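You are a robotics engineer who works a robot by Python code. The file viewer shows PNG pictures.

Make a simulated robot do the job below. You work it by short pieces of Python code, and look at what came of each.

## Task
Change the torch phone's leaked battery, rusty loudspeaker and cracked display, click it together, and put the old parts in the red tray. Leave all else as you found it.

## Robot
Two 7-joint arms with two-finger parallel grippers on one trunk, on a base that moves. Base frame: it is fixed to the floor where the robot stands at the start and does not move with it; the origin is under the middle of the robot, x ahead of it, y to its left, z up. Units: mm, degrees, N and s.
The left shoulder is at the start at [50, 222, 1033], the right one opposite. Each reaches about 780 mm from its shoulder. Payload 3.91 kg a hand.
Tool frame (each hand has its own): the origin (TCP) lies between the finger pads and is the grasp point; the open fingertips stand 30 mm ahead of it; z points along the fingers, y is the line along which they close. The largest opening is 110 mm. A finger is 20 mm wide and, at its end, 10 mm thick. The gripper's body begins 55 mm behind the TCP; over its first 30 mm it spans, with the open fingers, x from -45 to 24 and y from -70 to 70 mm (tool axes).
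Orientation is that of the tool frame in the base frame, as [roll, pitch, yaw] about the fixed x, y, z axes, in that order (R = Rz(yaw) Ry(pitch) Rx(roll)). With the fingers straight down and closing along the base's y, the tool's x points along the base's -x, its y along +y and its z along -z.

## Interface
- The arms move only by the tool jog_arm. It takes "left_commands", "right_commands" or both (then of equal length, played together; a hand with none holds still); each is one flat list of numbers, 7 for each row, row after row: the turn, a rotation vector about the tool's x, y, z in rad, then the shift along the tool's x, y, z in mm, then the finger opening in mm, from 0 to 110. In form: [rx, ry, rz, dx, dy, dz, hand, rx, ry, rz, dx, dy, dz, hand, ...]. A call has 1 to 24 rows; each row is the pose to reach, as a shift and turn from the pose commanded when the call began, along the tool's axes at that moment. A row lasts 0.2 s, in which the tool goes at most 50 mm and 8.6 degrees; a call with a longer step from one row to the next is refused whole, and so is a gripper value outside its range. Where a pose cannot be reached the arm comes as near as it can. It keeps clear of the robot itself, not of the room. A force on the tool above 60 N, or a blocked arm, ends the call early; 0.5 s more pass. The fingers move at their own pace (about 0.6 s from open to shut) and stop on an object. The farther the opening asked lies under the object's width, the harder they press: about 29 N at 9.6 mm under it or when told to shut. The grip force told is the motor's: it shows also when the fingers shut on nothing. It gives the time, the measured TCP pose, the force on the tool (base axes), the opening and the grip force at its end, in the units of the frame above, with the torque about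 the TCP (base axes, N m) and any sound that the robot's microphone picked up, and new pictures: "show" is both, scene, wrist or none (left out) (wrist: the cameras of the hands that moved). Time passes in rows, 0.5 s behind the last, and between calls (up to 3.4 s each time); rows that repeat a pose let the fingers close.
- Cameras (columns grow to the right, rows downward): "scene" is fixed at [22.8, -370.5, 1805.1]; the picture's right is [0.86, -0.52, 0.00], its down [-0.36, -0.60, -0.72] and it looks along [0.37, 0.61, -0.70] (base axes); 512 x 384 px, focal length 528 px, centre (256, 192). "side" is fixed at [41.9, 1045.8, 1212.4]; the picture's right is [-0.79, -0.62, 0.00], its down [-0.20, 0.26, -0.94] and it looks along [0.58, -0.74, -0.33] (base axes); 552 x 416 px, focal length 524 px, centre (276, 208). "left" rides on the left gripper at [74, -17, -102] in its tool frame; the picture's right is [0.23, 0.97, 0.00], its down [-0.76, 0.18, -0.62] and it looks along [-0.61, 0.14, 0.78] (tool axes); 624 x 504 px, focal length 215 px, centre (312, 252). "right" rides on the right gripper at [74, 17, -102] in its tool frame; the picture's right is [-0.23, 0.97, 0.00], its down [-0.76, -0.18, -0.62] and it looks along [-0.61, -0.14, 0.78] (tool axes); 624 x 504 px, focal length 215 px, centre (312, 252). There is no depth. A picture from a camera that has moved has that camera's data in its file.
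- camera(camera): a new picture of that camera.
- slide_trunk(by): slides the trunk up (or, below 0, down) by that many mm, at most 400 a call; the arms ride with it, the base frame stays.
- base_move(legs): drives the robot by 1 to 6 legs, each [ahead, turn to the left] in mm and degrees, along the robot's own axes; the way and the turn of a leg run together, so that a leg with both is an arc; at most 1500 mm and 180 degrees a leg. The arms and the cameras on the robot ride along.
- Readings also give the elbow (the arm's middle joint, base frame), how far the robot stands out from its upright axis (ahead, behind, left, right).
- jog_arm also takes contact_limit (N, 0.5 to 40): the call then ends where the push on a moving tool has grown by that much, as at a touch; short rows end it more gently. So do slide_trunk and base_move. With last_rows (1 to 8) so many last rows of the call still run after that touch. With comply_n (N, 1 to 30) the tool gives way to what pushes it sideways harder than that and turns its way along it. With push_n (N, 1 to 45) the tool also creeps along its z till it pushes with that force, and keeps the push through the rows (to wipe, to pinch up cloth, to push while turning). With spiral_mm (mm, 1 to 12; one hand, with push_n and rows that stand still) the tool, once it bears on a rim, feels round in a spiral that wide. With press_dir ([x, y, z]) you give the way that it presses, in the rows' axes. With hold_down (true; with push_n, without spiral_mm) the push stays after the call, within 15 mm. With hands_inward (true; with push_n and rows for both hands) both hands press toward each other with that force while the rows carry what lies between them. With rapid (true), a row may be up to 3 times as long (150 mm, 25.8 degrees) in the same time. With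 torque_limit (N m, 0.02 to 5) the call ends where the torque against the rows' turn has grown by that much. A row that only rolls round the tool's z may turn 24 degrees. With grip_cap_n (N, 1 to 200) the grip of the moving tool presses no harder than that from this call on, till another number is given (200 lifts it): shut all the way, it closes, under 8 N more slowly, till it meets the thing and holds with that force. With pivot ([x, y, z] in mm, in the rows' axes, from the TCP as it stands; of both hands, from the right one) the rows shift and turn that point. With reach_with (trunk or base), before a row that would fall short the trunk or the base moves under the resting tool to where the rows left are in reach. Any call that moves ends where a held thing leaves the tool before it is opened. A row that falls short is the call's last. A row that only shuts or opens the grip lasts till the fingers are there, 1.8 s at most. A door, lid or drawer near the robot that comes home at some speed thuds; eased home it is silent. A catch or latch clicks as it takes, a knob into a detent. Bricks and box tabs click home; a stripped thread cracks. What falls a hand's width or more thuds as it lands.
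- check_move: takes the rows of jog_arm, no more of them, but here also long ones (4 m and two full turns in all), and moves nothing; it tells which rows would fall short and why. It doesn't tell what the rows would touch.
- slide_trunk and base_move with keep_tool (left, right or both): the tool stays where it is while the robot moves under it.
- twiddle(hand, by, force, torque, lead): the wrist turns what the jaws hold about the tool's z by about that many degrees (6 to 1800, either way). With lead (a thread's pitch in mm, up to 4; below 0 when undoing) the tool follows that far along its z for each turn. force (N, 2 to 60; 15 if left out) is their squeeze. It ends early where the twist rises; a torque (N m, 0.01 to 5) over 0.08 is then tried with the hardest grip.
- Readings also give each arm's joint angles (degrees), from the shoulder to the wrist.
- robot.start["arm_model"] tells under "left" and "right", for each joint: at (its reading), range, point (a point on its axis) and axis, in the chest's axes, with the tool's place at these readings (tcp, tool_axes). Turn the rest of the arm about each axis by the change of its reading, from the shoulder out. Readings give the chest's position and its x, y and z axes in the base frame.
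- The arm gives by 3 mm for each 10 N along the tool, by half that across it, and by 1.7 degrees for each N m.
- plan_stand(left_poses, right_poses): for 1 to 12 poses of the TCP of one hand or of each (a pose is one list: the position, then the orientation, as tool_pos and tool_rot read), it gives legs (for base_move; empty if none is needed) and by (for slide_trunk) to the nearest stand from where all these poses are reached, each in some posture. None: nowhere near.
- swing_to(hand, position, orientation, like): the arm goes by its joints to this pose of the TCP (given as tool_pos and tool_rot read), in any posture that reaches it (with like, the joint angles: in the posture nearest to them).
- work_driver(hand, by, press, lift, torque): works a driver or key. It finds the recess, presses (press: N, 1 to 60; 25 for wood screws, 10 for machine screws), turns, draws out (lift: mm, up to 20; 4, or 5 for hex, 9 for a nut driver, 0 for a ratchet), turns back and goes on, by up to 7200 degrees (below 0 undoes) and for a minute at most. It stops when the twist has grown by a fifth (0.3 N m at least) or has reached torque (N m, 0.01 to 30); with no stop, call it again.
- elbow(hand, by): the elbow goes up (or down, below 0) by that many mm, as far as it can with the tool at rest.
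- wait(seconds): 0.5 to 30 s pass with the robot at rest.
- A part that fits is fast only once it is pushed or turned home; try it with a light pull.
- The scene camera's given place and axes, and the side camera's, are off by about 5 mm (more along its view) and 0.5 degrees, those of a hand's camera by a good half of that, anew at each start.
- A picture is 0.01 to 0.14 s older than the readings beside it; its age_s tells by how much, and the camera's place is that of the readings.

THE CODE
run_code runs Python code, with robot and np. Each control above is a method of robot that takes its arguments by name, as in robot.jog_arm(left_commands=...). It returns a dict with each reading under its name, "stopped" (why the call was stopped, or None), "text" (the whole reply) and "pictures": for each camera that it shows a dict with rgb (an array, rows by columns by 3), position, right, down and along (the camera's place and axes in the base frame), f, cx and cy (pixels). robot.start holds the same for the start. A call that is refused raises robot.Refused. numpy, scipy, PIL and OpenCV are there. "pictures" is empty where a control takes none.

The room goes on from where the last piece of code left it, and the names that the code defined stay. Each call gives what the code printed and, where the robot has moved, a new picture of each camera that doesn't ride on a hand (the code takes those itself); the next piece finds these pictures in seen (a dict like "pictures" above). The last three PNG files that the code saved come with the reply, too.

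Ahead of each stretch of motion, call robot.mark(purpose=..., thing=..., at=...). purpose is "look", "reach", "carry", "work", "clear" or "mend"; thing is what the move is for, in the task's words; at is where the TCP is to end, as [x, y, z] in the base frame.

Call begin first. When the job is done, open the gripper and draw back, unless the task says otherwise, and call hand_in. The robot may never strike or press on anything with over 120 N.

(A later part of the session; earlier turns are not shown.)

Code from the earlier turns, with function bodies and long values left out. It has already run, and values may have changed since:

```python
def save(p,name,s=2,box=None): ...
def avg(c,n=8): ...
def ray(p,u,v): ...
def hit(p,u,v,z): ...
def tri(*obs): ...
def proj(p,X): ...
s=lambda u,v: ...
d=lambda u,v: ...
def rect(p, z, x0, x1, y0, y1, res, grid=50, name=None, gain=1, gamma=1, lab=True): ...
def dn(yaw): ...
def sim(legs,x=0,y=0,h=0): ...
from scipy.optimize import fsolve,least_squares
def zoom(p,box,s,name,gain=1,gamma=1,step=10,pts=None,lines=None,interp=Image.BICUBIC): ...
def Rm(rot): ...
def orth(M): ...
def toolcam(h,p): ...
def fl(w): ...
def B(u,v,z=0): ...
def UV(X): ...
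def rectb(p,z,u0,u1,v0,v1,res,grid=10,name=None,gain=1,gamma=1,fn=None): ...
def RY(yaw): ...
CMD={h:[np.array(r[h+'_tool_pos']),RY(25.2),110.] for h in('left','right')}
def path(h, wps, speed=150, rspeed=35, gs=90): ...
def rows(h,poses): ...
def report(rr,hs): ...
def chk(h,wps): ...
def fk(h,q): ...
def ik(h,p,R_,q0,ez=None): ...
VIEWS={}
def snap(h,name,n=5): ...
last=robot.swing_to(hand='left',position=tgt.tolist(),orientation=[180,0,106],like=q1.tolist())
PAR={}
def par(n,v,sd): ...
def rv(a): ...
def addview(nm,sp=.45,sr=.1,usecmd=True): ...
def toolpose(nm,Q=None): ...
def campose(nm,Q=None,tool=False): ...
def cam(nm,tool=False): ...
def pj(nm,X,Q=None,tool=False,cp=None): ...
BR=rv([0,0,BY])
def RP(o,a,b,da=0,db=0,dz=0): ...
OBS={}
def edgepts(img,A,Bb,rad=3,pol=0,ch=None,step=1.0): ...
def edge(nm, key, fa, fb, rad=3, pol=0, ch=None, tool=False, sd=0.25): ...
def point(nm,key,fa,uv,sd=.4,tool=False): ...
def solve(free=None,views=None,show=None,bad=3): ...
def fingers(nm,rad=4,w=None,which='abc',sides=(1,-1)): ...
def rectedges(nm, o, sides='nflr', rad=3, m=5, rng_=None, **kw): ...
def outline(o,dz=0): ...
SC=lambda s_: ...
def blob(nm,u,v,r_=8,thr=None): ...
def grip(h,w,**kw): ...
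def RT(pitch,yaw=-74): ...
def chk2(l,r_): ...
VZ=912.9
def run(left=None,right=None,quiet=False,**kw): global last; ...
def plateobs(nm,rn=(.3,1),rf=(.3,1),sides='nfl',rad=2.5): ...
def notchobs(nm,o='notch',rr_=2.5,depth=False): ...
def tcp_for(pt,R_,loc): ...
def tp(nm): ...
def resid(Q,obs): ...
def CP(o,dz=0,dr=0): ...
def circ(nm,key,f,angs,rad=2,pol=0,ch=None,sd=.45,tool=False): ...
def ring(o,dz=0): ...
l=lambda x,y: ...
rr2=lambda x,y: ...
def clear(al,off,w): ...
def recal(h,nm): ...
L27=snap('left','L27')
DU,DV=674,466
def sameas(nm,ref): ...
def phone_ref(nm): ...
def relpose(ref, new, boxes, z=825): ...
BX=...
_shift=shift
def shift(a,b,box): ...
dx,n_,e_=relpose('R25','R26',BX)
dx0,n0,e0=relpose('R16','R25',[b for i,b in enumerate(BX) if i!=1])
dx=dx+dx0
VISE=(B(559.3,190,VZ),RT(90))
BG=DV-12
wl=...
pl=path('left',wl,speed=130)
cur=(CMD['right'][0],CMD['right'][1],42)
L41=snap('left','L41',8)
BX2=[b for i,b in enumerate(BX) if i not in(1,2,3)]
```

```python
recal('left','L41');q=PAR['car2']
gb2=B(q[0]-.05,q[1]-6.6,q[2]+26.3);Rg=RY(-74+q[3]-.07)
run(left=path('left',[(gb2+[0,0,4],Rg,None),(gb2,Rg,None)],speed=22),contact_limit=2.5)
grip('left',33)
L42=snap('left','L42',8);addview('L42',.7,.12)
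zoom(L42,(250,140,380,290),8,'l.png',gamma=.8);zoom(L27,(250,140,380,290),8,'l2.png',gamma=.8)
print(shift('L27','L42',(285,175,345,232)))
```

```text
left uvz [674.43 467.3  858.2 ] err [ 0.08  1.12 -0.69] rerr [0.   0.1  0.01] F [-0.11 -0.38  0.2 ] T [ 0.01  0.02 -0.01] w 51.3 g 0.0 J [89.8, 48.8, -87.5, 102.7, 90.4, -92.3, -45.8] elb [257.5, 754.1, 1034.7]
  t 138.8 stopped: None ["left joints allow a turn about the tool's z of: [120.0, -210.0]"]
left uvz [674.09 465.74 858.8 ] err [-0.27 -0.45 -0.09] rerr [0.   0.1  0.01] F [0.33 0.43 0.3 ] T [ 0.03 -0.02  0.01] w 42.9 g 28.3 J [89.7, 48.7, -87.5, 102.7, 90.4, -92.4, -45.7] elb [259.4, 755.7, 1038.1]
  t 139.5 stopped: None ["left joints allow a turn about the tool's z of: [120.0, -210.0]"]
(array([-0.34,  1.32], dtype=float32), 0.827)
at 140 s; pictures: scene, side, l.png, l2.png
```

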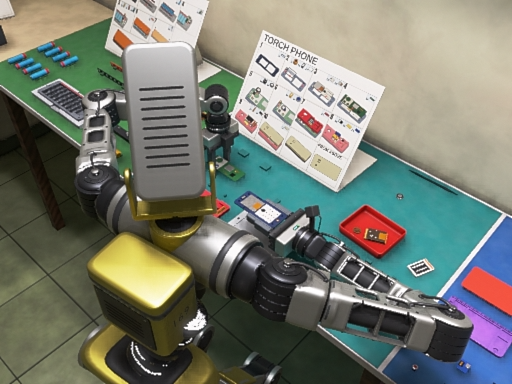

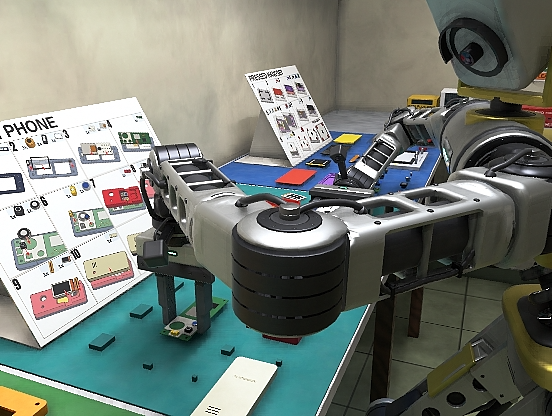

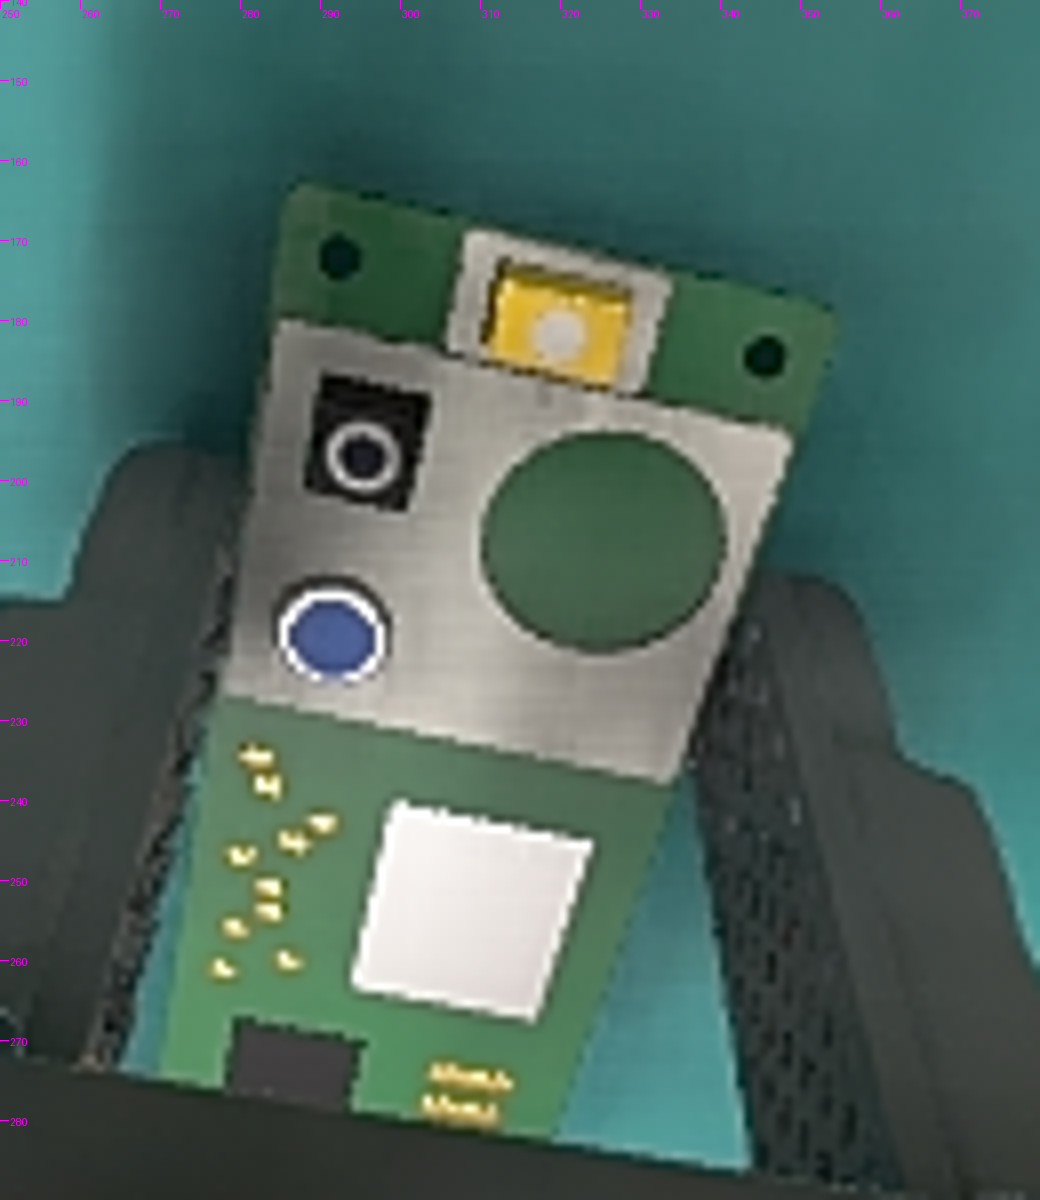

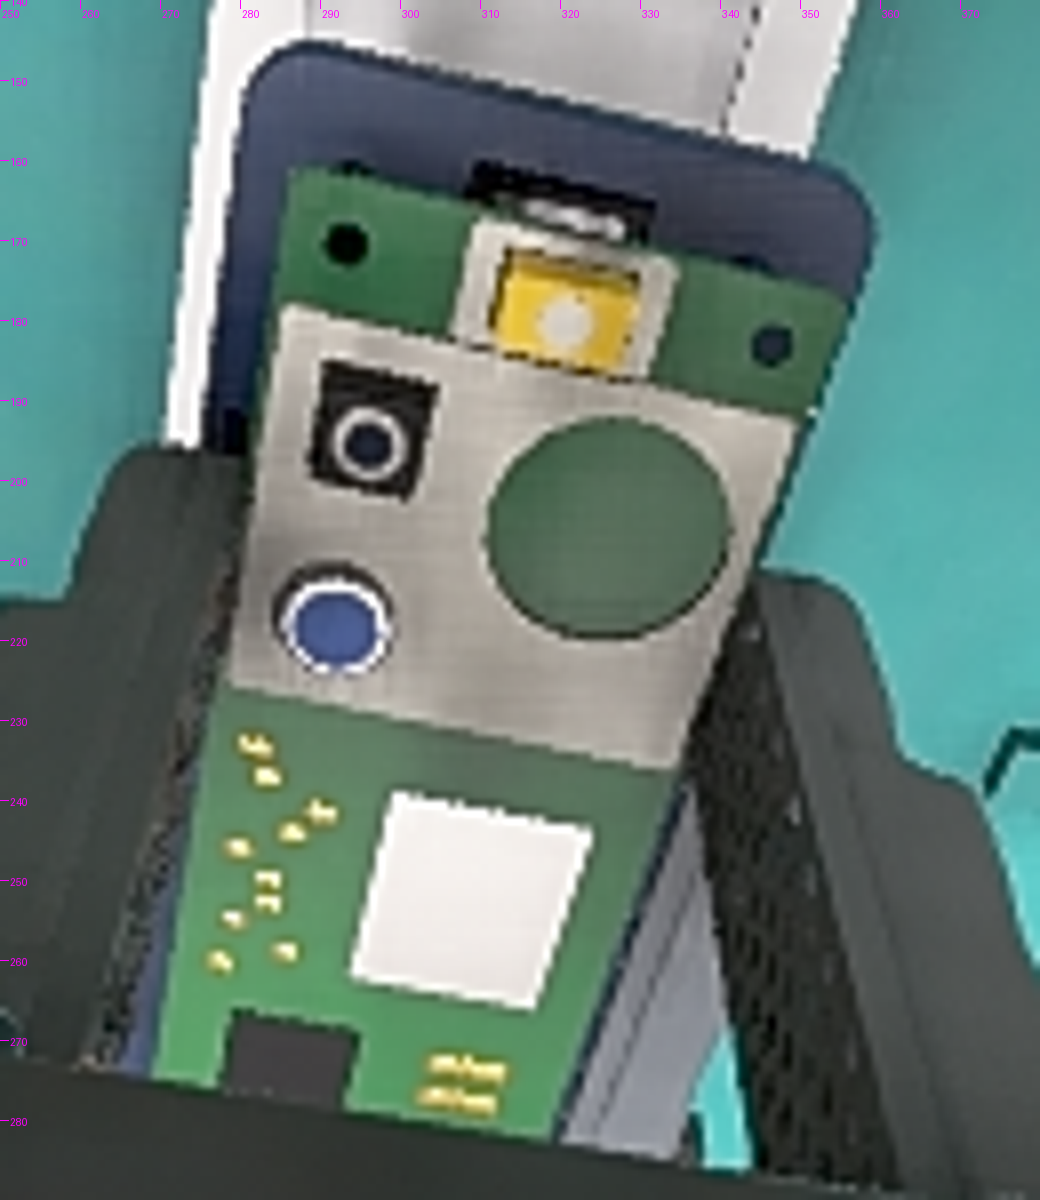

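```python
gi=B(559.4,233,952.4)
robot.mark(purpose='carry',thing='main board',at=gi.tolist())
run(left=path('left',[(gb2+[0,0,22],None,None),(B(668,455,915),None,None),(B(620,340,968),RT(0),None),(B(563,240,970),RT(0),None),(gi+[0,0,14],RT(0),None),(gi+[0,0,6],RT(0),None)],speed=90))
L43=snap('left','L43',8);addview('L43',.9,.15);R28=snap('right','R28',8);addview('R28');sameas('R28','R12')
# seated board features from the earlier pictures
sameas('R16','R12')
par('shl',[565.3,201,925.1,0,9.8,12],[2,2,2,1,1,1]);par('chip',[551.7,176,925.1,0,6.7,7],[2,2,2,1,1,1]);par('seat',[567.8,243.5,926.3,10.2],[1,1,.1,1])
for it in range(2):
    rr_=2.5 if it==0 else 1.5
    for nm in('L25','R16'):
        rectedges(nm,'shl','nfl' if nm=='R16' else 'nflr',rad=rr_,m=1.5,ch=[1,0,0]);rectedges(nm,'chip','nflr',rad=rr_,m=1.5,ch=[0,1,0])
        circ(nm,'seat',CP('seat'),np.arange(0,360,20),rr_,ch=[1,0,0])
    solve(free=['shl','chip','seat'],views=['L25','R16'],show=None if it else [])
def MVD(off,f,c):
    def g(Q,*a):
        e=Q[off];R_=rv(BR@e[3:]);C=B(*c);X=f(Q,*a)
        if a: return tuple((x-C)@R_.T+C+BR@e[:3] for x in X)
        return R_@(X-C)+C+BR@e[:3]
    return g
def rectm(nm,off,c,o,sides='nflr',rad=2,m=1.5,rng_=None,**kw):
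    for s_ in sides:
        a,b=(rng_ or {}).get(s_,(-1,1));ma=m if a==-1 else 0;mb=-m if b==1 else 0
        if s_ in'nf': k=-1 if s_=='n' else 1;fa,fb=RP(o,k,a,0,ma),RP(o,k,b,0,mb)
        else: k=1 if s_=='l' else -1;fa,fb=RP(o,a,k,ma,0),RP(o,b,k,mb,0)
        edge(nm,'m'+o+s_+str(a),MVD(off,fa,c),MVD(off,fb,c),rad,**kw)
def outm(off,c,o,dz=0): return [MVD(off,RP(o,a,b,dz=dz),c)(PAR) for a,b in[(-1,-1),(-1,1),(1,1),(1,-1),(-1,-1)]]
BC=(559.4,209,924.5)
def boardfit(Ln,Rn,off,z0):
    par(off,[0,0,z0,0,0,0],[3,3,3,.7,.5,1.5])
    for it in range(3):
        rr_=3 if it==0 else 1.5
        plateobs(Ln,(.5,1),(.75,1),rad=2)
        for k in[k for k in OBS if k[0]==Ln and k[1][:3] in('pla','scr')]: o=OBS[k];OBS[k]=o[:5]+(1.,)+o[6:]
        rectedges(Ln,'frm','nf',rad=2,m=7,rng_={'n':(.7,1),'f':(.7,1)})
        edge(Ln,'frmL',RP('frmL',-.7,1),RP('frmL',.7,1),2)
        rectm(Ln,off,BC,'car','nfr',rr_,ch=[1,0,0]);rectm(Ln,off,BC,'car','l',rr_,rng_={'l':(.45,1)},ch=[1,0,0]);rectm(Ln,off,BC,'car','l',rr_,rng_={'l':(-1,-.45)},ch=[1,0,0])
        rectm(Ln,off,BC,'shl','nflr',rr_,ch=[1,0,0]);circ(Ln,'mseat',MVD(off,CP('seat'),BC),np.arange(0,360,20),rr_,ch=[1,0,0])
        rectm(Rn,off,BC,'shl','nfl',rr_,ch=[1,0,0]);rectm(Rn,off,BC,'chip','nflr',rr_,ch=[0,1,0]);rectm(Rn,off,BC,'car','r',rr_,ch=[1,0,0])
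        rectm(Rn,off,BC,'brd','nf',rr_,m=3,rng_={'n':(-1,-.2),'f':(-1,-.2)},ch=[0,1,-1]);rectm(Rn,off,BC,'brd','r',rr_,m=3,ch=[0,1,0],pol=1)
        solve(free=['v_'+Ln,off],views=[Ln,Rn],show=[off] if it==2 else [])
par('frmL',PAR['frm'],[.01,2,.01,.3,.01,.01])
for nm in('L25','L31','L40'): edge(nm,'frmL',RP('frmL',-.7,1),RP('frmL',.7,1),2)
solve(free=['frmL'],views=['L25','L31','L40'])
boardfit('L43','R28','hb1',6);tp('L43')
ln=[outm('hb1',BC,o) for o in('car','shl','chip','brd')]
zoom(cam('L43'),(250,135,380,290),8,'l.png',gamma=.8,lines=ln);zoom(cam('R28'),(230,150,390,305),8,'r.png',gamma=.7,lines=ln)
```

```text
left uvz [560.83 232.94 958.5 ] err [ 1.43 -0.06  0.1 ] rerr [0.1 0.  0.1] F [ 0.44  0.08 -1.  ] T [ 0.   -0.02  0.  ] w 42.9 g 28.5 J [104.6, 15.6, -80.6, 114.6, 108.5, -96.0, 1.8] elb [387.6, 650.7, 1112.8]
  t 144.1 stopped: None ["left joints allow a turn about the tool's z of: [170.0, -210.0]"]
rms 0.38 n 30 []
rms 0.37 n 30 []
  shl [565.36 200.89 925.17   0.1    9.81  11.94] +- [0.06 0.13 0.11 0.42 0.06 0.13]
  chip [551.56 174.99 925.21   0.34   6.95   7.  ] +- [0.06 0.1  0.08 0.6  0.06 0.09]
  seat [567.78 243.47 926.35  10.17] +- [0.09 0.1  0.07 0.07]
rms 0.51 n 60 [(('L40', 'kd'), [0.1, 0.2, 0.0, -1.4, 0.2, 0.2, 0.4, 0.2, -0.0, 0.0, -0.0, -0.0])]
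  frmL [559.29 209.29 921.78   0.09  26.77  62.91] +- [0.01 0.07 0.01 0.21 0.01 0.01]
rms 0.45 n 28 []
rms 0.47 n 28 []
rms 0.47 n 28 []
  hb1 [ 0.4   0.29  6.51 -0.01 -1.17 -0.07] +- [0.05 0.11 0.07 0.11 0.2  0.08]
L43 true [559.8  233.12 958.8 ] true-cmd [0.4  0.12 0.4 ] rot [ 0.02  0.   -0.02]
at 144 s; pictures: scene, side, l.png, r.png
```

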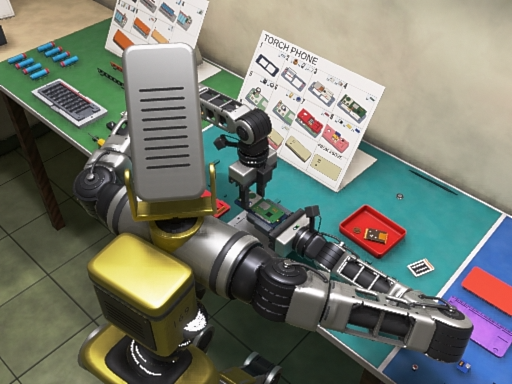

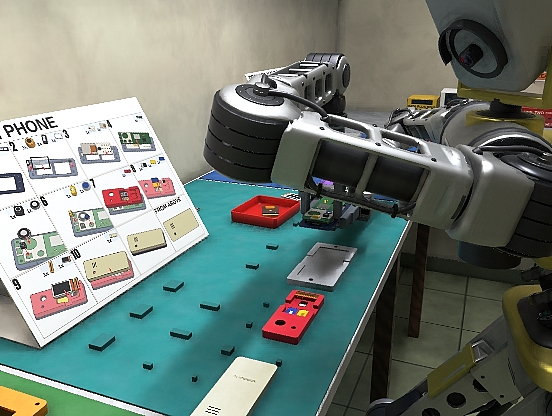

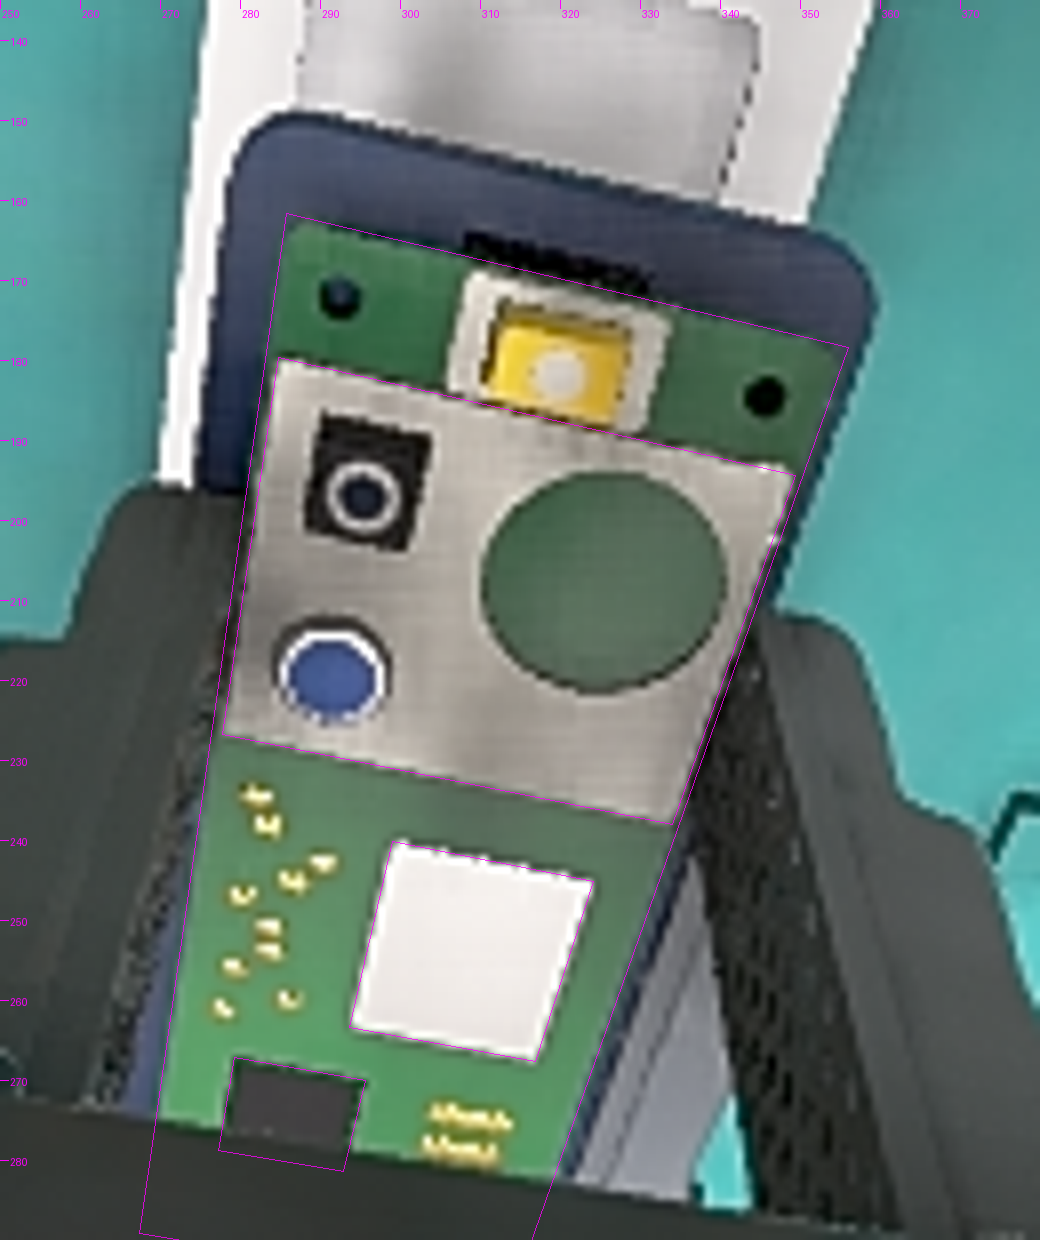

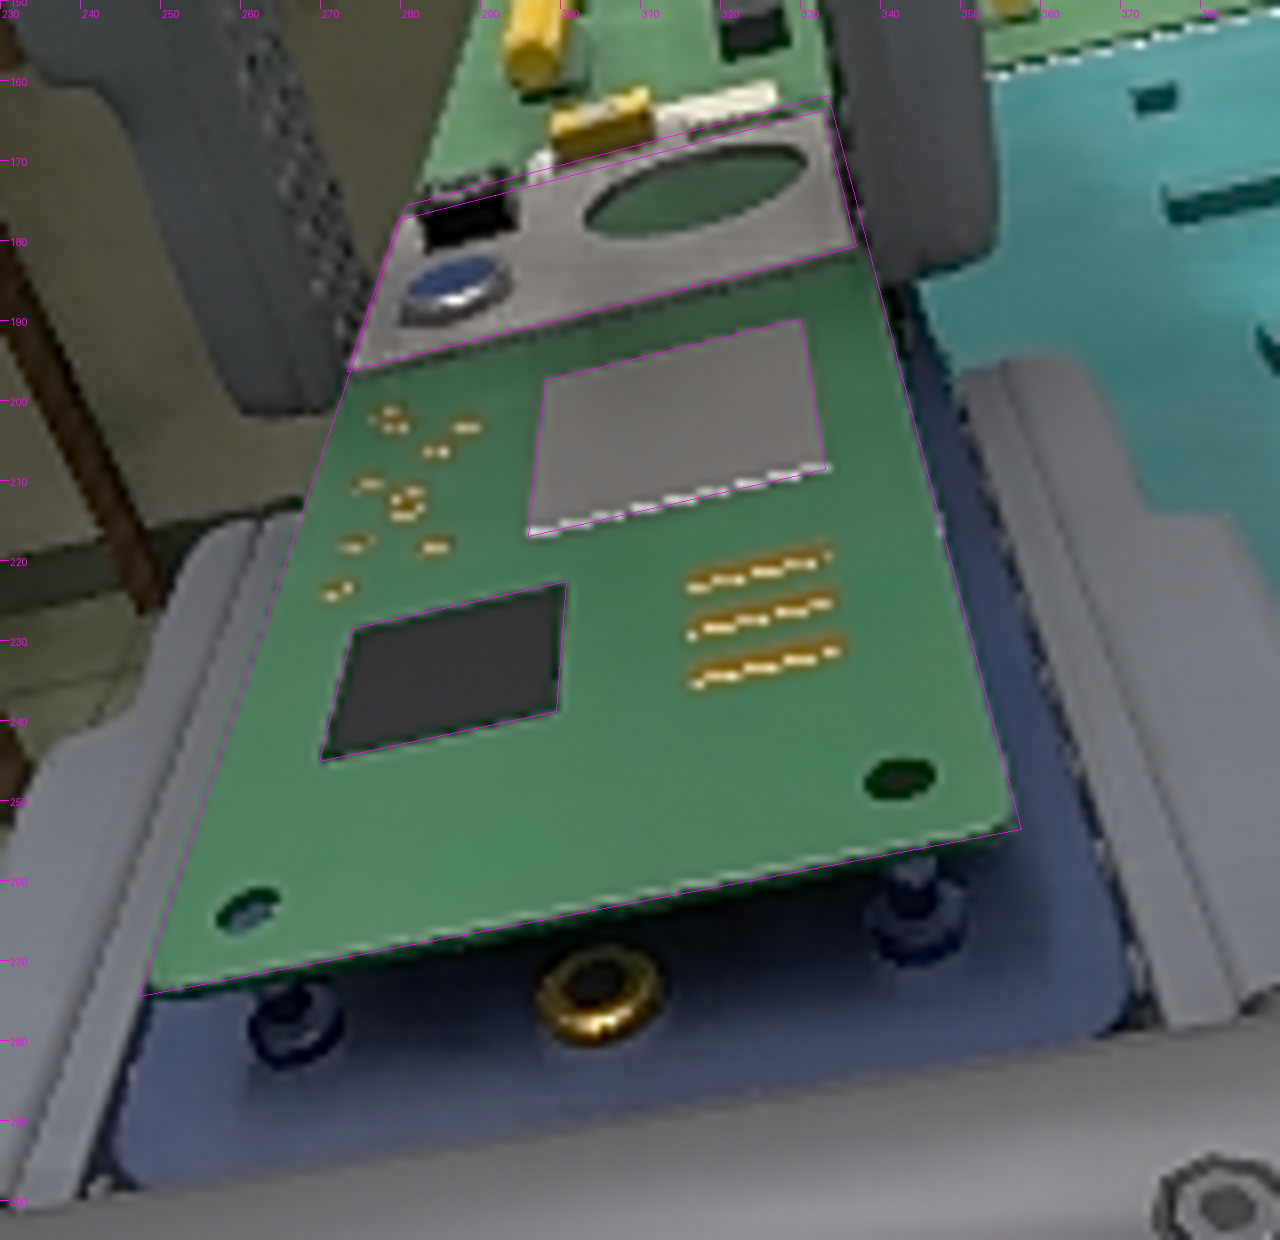

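```python
e=PAR['hb1'];p0=CMD['left'][0].copy();c_=B(-e[0],-e[1],0);Rn=rv([0,0,-e[5]])@CMD['left'][1]
run(left=path('left',[(p0+c_+[0,0,-2],Rn,None),(p0+c_+[0,0,-8.5],Rn,None)],speed=4.5),contact_limit=1.5);report(last,['right'])
L44=snap('left','L44',8);addview('L44',.9,.15);R29=snap('right','R29',8);addview('R29');sameas('R29','R12')
boardfit('L44','R29','hb2',.7);tp('L44')
ln=[outline(o) for o in('car','shl','chip','brd')]
zoom(cam('L44'),(250,135,380,290),8,'l.png',gamma=.8);zoom(cam('R29'),(230,150,390,305),8,'r.png',gamma=.7,lines=ln)
```

```text
left uvz [557.8  232.87 950.  ] err [-1.21  0.16 -0.5 ] rerr [-0.    0.    0.03] F [-0.12  0.66  1.1 ] T [ 0.03 -0.01 -0.02] w 42.9 g 27.9 J [103.9, 15.7, -81.2, 115.2, 107.6, -95.4, 2.2] elb [387.9, 649.7, 1108.7]
  t 146.6 stopped: stopped in row 10 (left hand): the force on the tool changed by as much as was asked; the commanded pose now lies on the row's line, as far along as the tool got ["left joints allow a turn about the tool's z of: [170.0, -210.0]", "stopped in row 10 (left hand): the force on the tool changed by as much as was asked; the commanded pose now lies on the row's line, as far along as the tool got"]
right uvz [559.17 188.68 911.8 ] err [-0.13 -1.32 -1.1 ] rerr [ 0.09 -0.18  0.1 ] F [0.47 0.18 0.  ] T [-0.02 -0.    0.01] w 53.6 g 28.9 J [68.0, 69.4, -99.4, 139.2, 32.9, 14.9, -152.3] elb [562.7, -121.6, 986.5]
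  t 146.6 stopped: stopped in row 10 (left hand): the force on the tool changed by as much as was asked; the commanded pose now lies on the row's line, as far along as the tool got ["left joints allow a turn about the tool's z of: [170.0, -210.0]", "stopped in row 10 (left hand): the force on the tool changed by as much as was asked; the commanded pose now lies on the row's line, as far along as the tool got"]
rms 1.7 n 28 [(('L44', 'mseat'), [-3.3, -3.4, 0.1, 0.2, 0.1, 0.1, -0.0, -0.0, -0.1, -0.2, -0.2, -0.1, -0.0, -0.1, -0.4, -0.1, -0.2, -4.0])]
rms 0.49 n 28 []
rms 0.49 n 28 []
  hb2 [-0.42  0.36  0.34 -0.09 -1.05 -0.  ] +- [0.05 0.11 0.07 0.12 0.21 0.08]
L44 true [558.97 233.16 952.48] true-cmd [-0.03  0.46  1.98] rot [-0.04  0.01 -0.02]
at 147 s; pictures: scene, side, l.png, r.png
```

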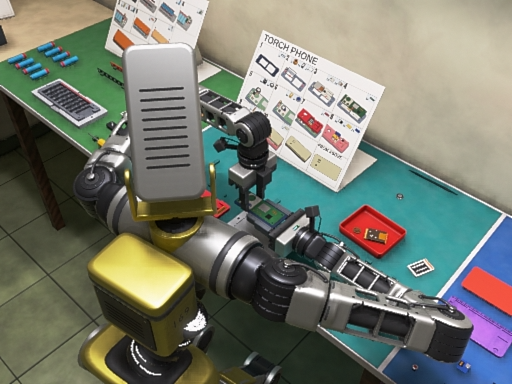

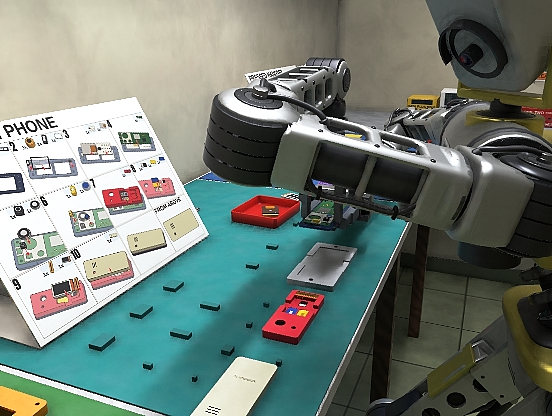

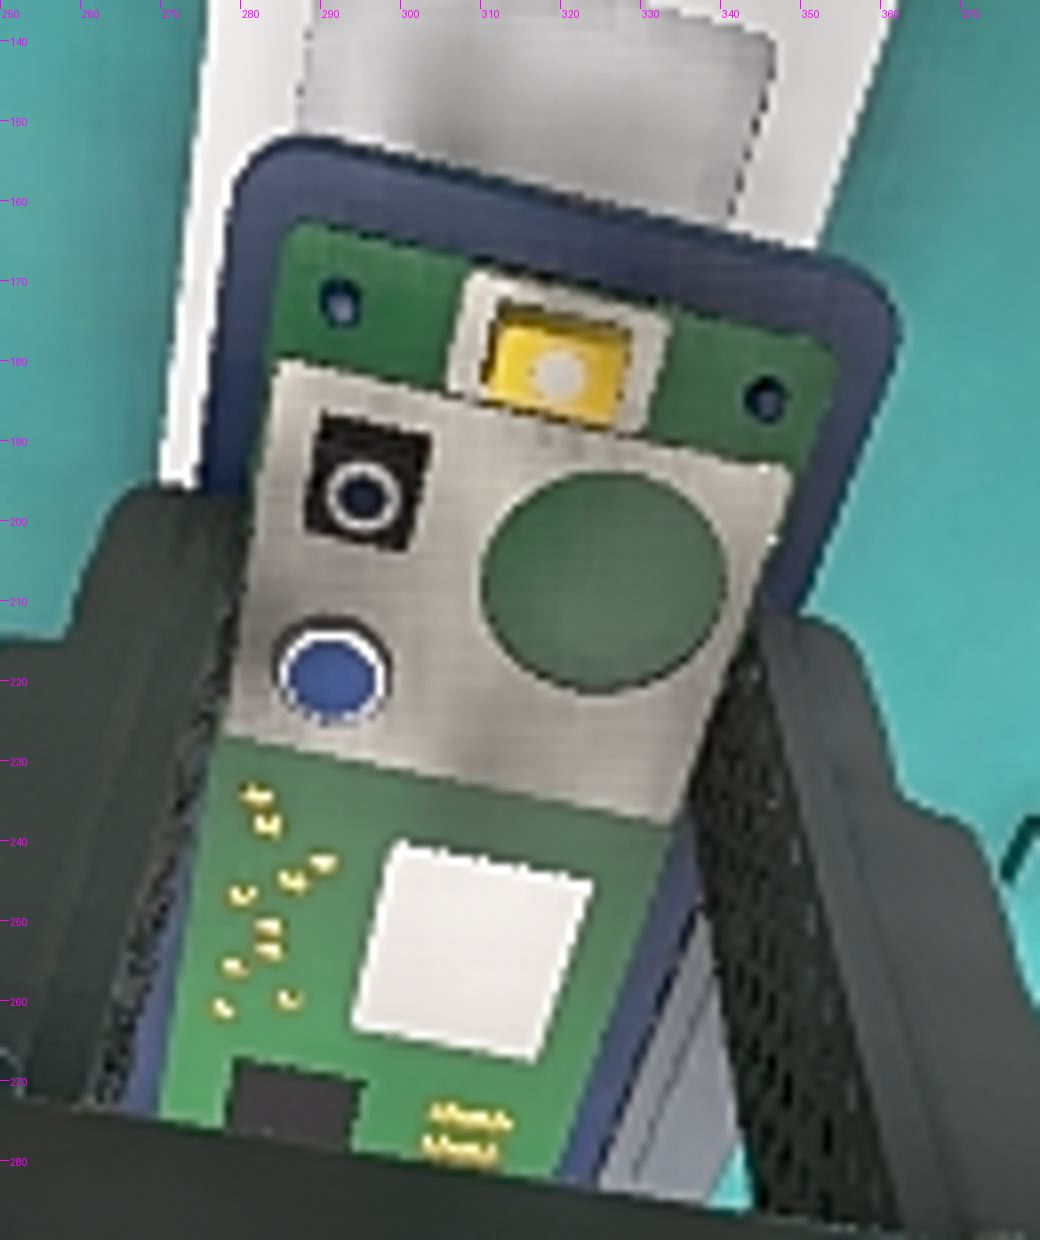

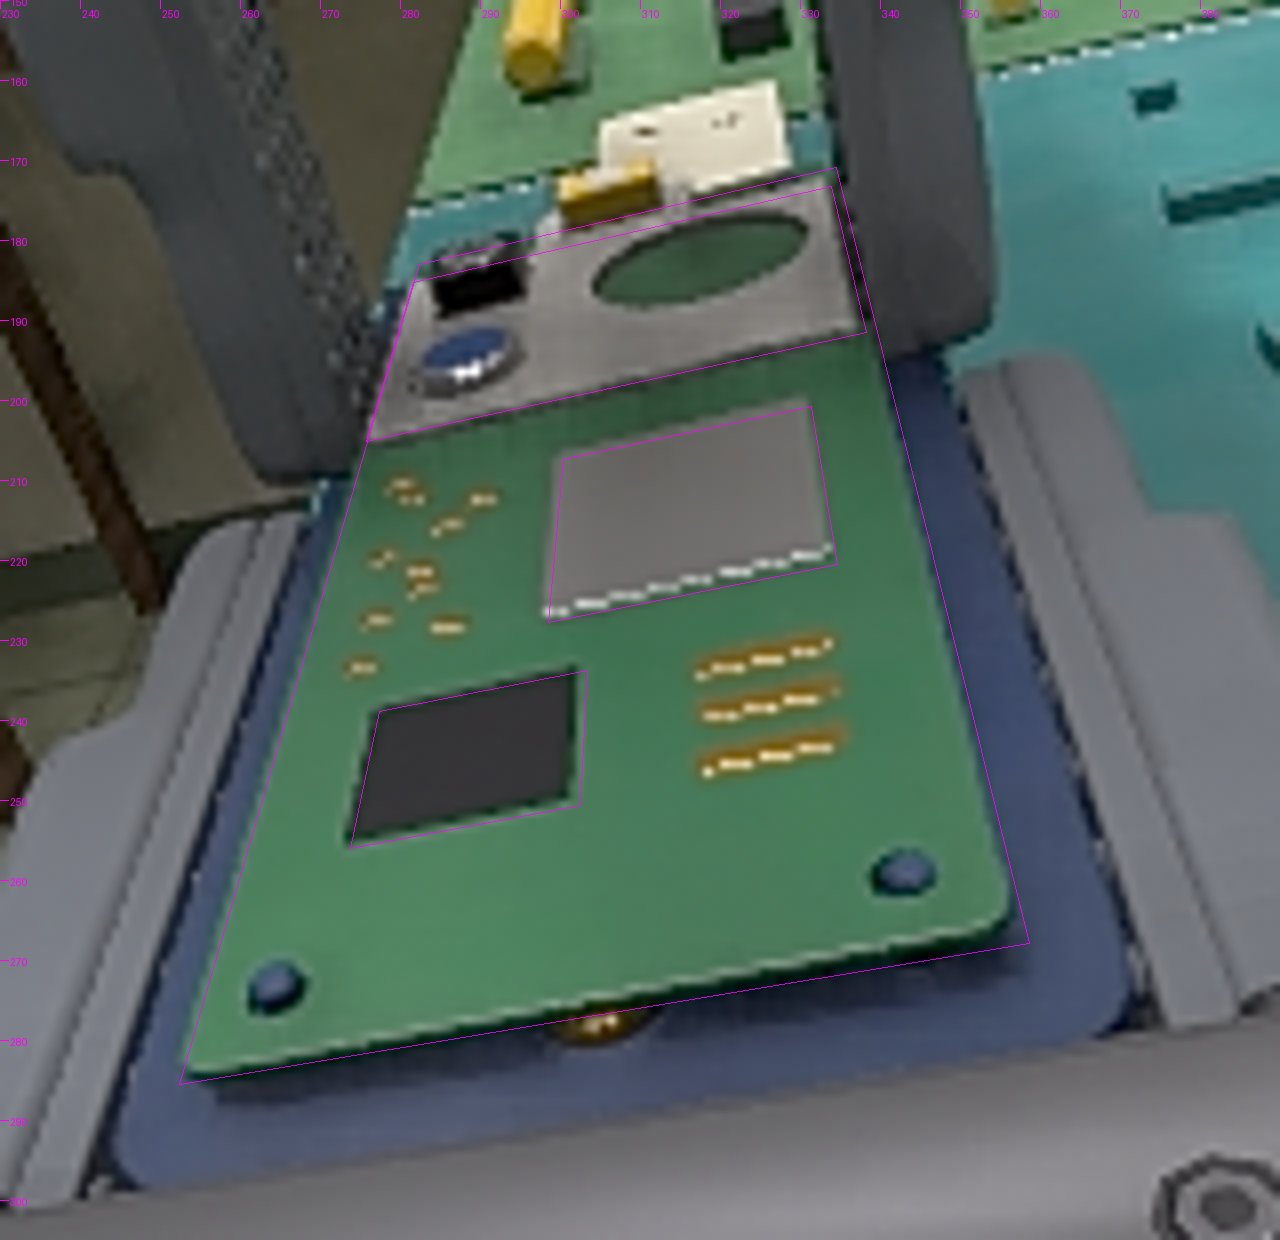

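```python
robot.mark(purpose='clear',thing='main board',at=CMD['left'][0].tolist())
grip('left',62)
L45=snap('left','L45',8);addview('L45',.9,.15);R30=snap('right','R30',8);addview('R30');sameas('R30','R12')
boardfit('L45','R30','hb3',.1);tp('L45')
print(relpose('R16','R30',BX2))
par('nest',[559.2,208.6,832.45,0.07,27.6,63.6],[.5,.5,.05,.1,2,2])
ln=[outline(o) for o in('car','shl','chip','brd')]
zoom(cam('L45'),(250,110,380,290),7,'l.png',gamma=.8);zoom(cam('R30'),(230,150,390,305),8,'r.png',gamma=.7,lines=ln)
rectb(cam('R3'),832.45,510,610,120,300,.12,10,'n.png',gamma=1.5)
```

```text
left uvz [557.8  232.87 949.9 ] err [-1.21  0.16 -0.6 ] rerr [-0.    0.    0.03] F [-0.36  0.93  0.  ] T [ 0.02 -0.03 -0.03] w 62.0 g 0.0 J [103.9, 15.7, -81.2, 115.2, 107.6, -95.4, 2.2] elb [387.9, 649.7, 1108.7]
  t 147.4 stopped: None ["left joints allow a turn about the tool's z of: [170.0, -210.0]"]
rms 0.89 n 28 [(('L45', 'mseat'), [-3.1, -0.3, 0.1, 0.1, 0.1, -0.0, 0.0, -0.1, 0.0, -0.2, -0.0, -0.0, 0.1, -0.1, 0.0, -0.2, -0.1, -0.2])]
rms 0.38 n 28 []
rms 0.38 n 28 []
  hb3 [-0.41  0.34 -0.11 -0.11  0.09 -0.02] +- [0.05 0.11 0.07 0.12 0.21 0.08]
L45 true [559.02 233.12 952.53] true-cmd [0.02 0.42 2.03] rot [-0.03  0.01 -0.04]
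(array([ 0.42, -0.15, -1.23,  0.11, -0.03,  0.03]), 3, np.float64(0.6))
at 147 s; pictures: scene, side, l.png, r.png, n.png
```

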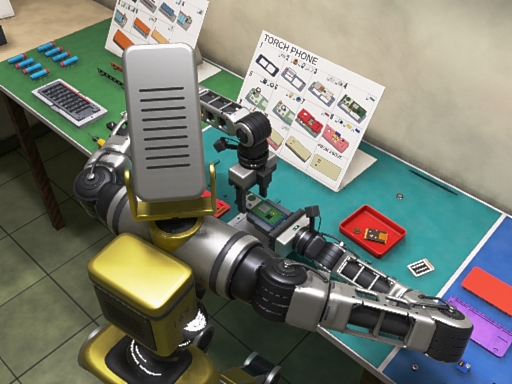

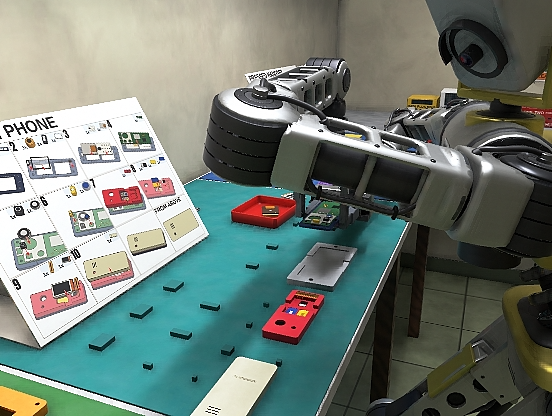

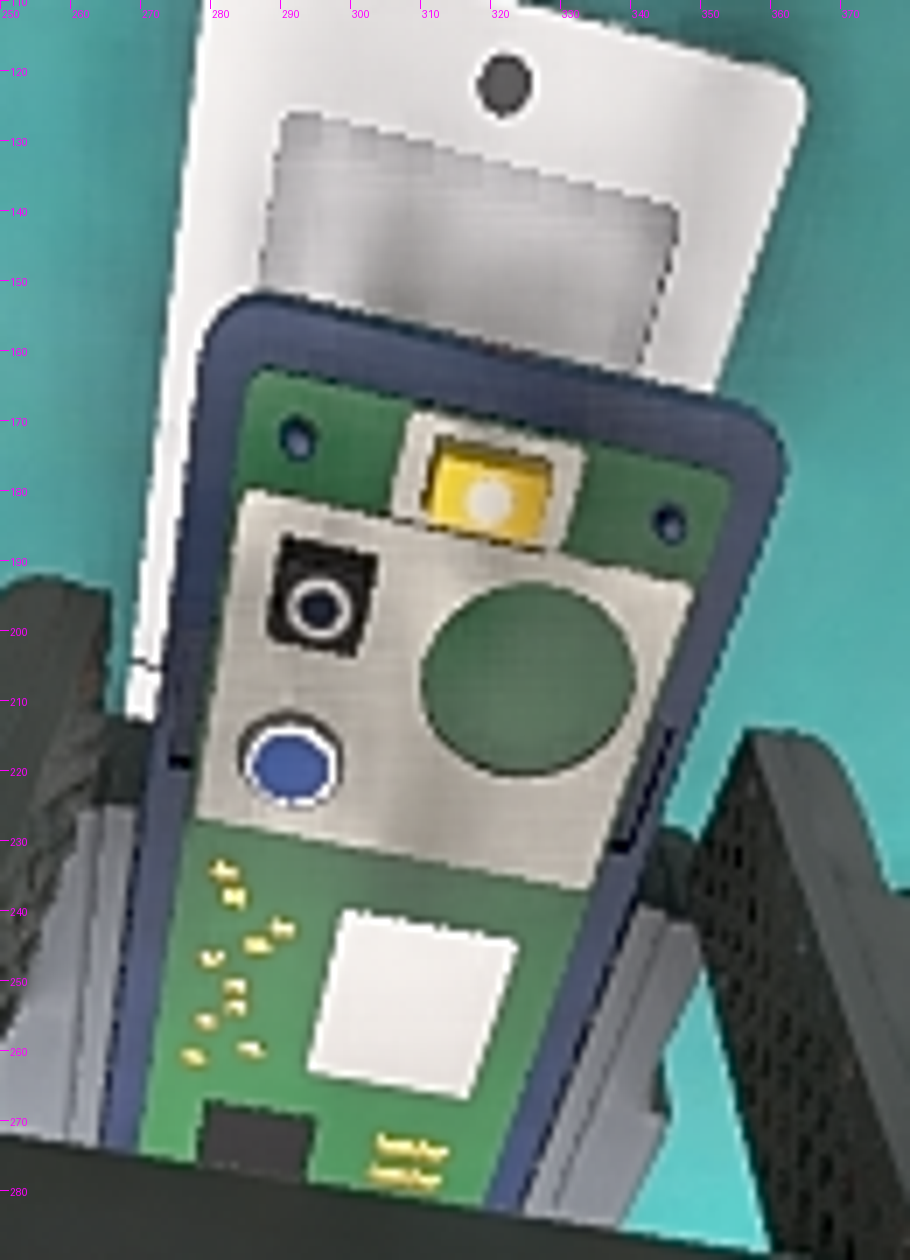

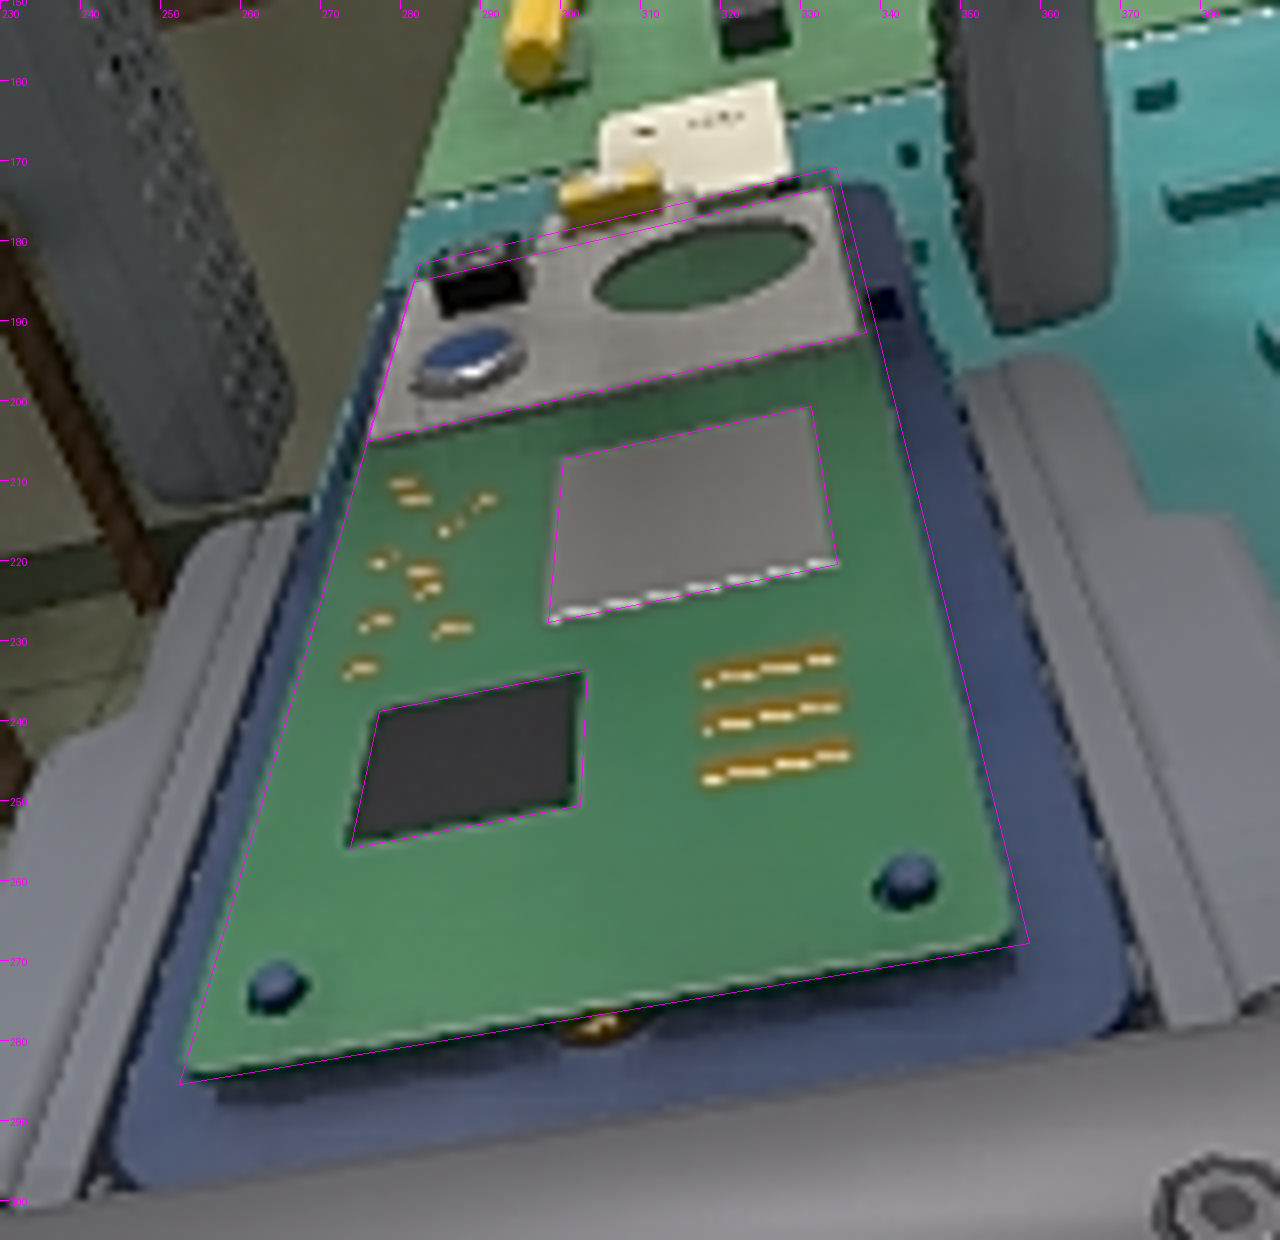

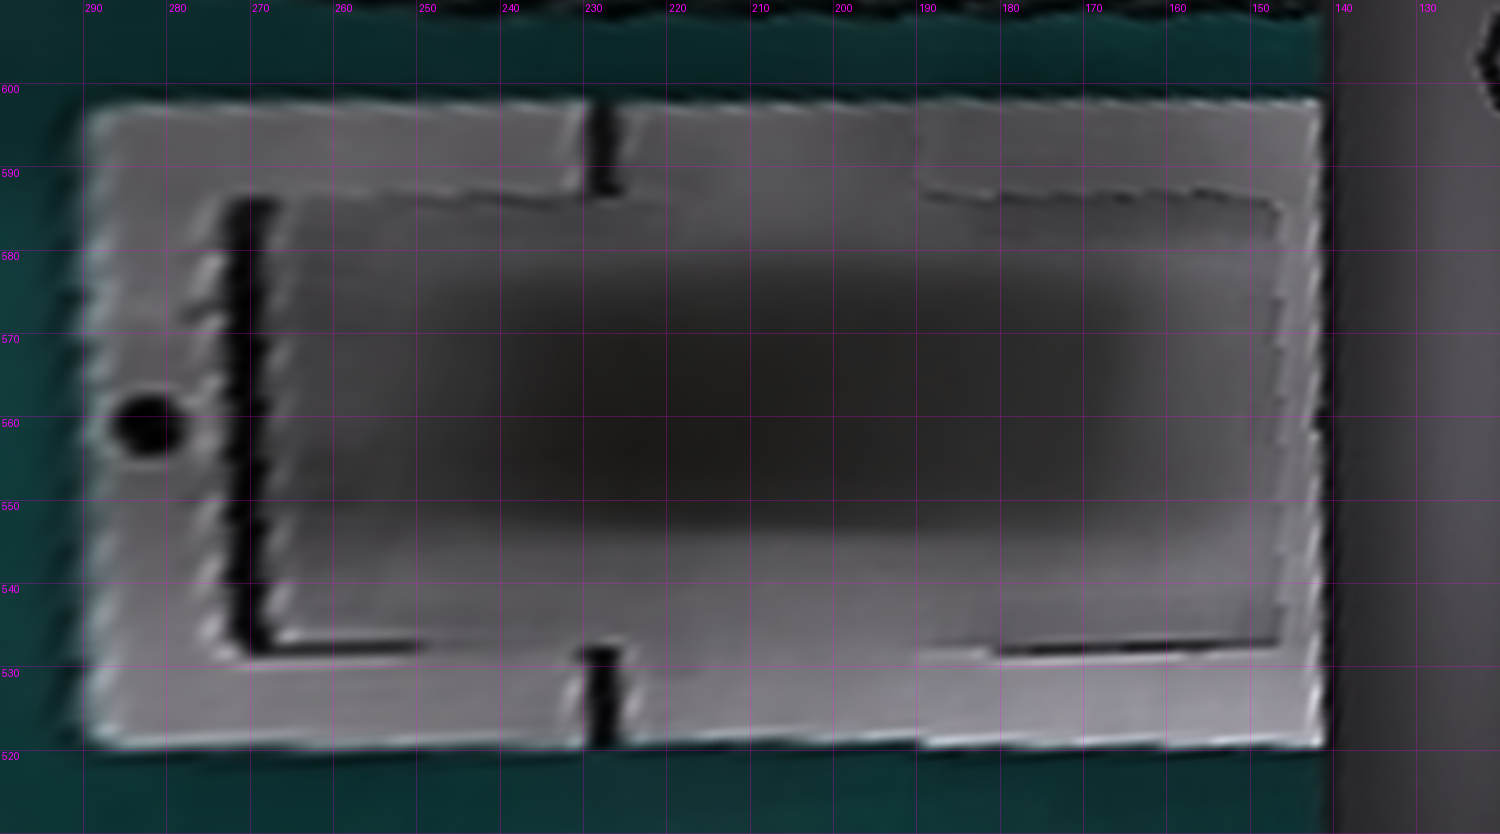

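```python
import inspect
print({h:(UV(CMD[h][0]).round(2),CMD[h][2]) for h in CMD})
print(last['text'])
```

```text
{'left': (array([559.  , 232.71, 950.5 ]), 62), 'right': (array([559.3, 190. , 912.9]), np.float64(42.0))}
time: 147.4
left_tool_pos: [472.0, 377.6, 949.9]
left_tool_rot: [-180.0, 0.0, 106.1]
left_contact_force: [-0.6, 0.8, 0.0]
left_mean force: [-0.12, 0.17, 0.28]
left_wrist_torque: [0.03, -0.02, -0.03]
left_gripper_width: 62.0
left_grip_force: 0.0
left_joint angles: [103.9, 15.7, -81.2, 115.2, 107.6, -95.4, 2.2]
left_elbow: [387.9, 649.7, 1108.7]
right_tool_pos: [485.4, 335.6, 911.8]
right_tool_rot: [72.9, -89.8, -146.9]
right_contact_force: [0.1, 0.9, 0.3]
right_mean force: [-0.07, 0.11, -0.41]
right_wrist_torque: [-0.01, -0.03, 0.0]
right_gripper_width: 53.6
right_grip_force: 29.4
right_joint angles: [68.0, 69.4, -99.4, 139.2, 32.9, 14.8, -152.3]
right_elbow: [562.7, -121.6, 986.5]
left joints allow a turn about the tool's z of: [170.0, -210.0]
trunk travel left (down, up): [-277.0, 206.0]
robot x, y, heading: [204.4, 252.1, 25.2]
stands out: [394.0, 293.0, 340.0, 553.0]
chest position: [207.1, 252.8, 1034.9]
chest axes: [[0.9044, 0.4267, 0.0], [-0.4267, 0.9044, 0.0], [0.0, 0.0, 1.0]]
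at 147 s; pictures: none, as the robot has not moved
```

```python
tp('L45')
for k in ['plate','cover','mid','bat','notch','frm','frmL','brd','car','seat','spk','mot']: print(k,PAR[k])
p=VIEWS['L45'];zoom(p,(0,0,624,504),2,'a.png',step=50)
p=VIEWS['R30'];zoom(p,(0,0,624,504),2,'b.png',step=50)
s=avg('side',3);zoom(s,(0,0,552,416),2,'c.png',step=50)
```

```text
L45 true [559.02 233.12 952.53] true-cmd [0.02 0.42 2.03] rot [-0.03  0.01 -0.04]
plate [559.15 208.64 832.52   0.07  38.88  80.86]
cover [559.14 208.68 847.38   0.15  27.06  62.9 ]
mid [559.09 208.58 933.8    0.11  25.39  61.19]
bat [559.18 189.62 933.54   0.13  16.78  26.04]
notch [559.1  189.8  933.84  -0.08  25.6    8.7 ]
frm [559.29 208.51 921.78   0.06  26.77  62.91]
frmL [559.29 209.29 921.78   0.09  26.77  62.91]
brd [559.4  209.02 924.51   0.07  21.94  57.47]
car [559.39 238.96 926.27   0.1   20.9   17.41]
seat [567.78 243.47 926.35  10.17]
spk [567.82 243.58 927.45  10.09]
mot [547.05 230.4  928.06   4.73]
at 147 s; pictures: a.png, b.png, c.png
```

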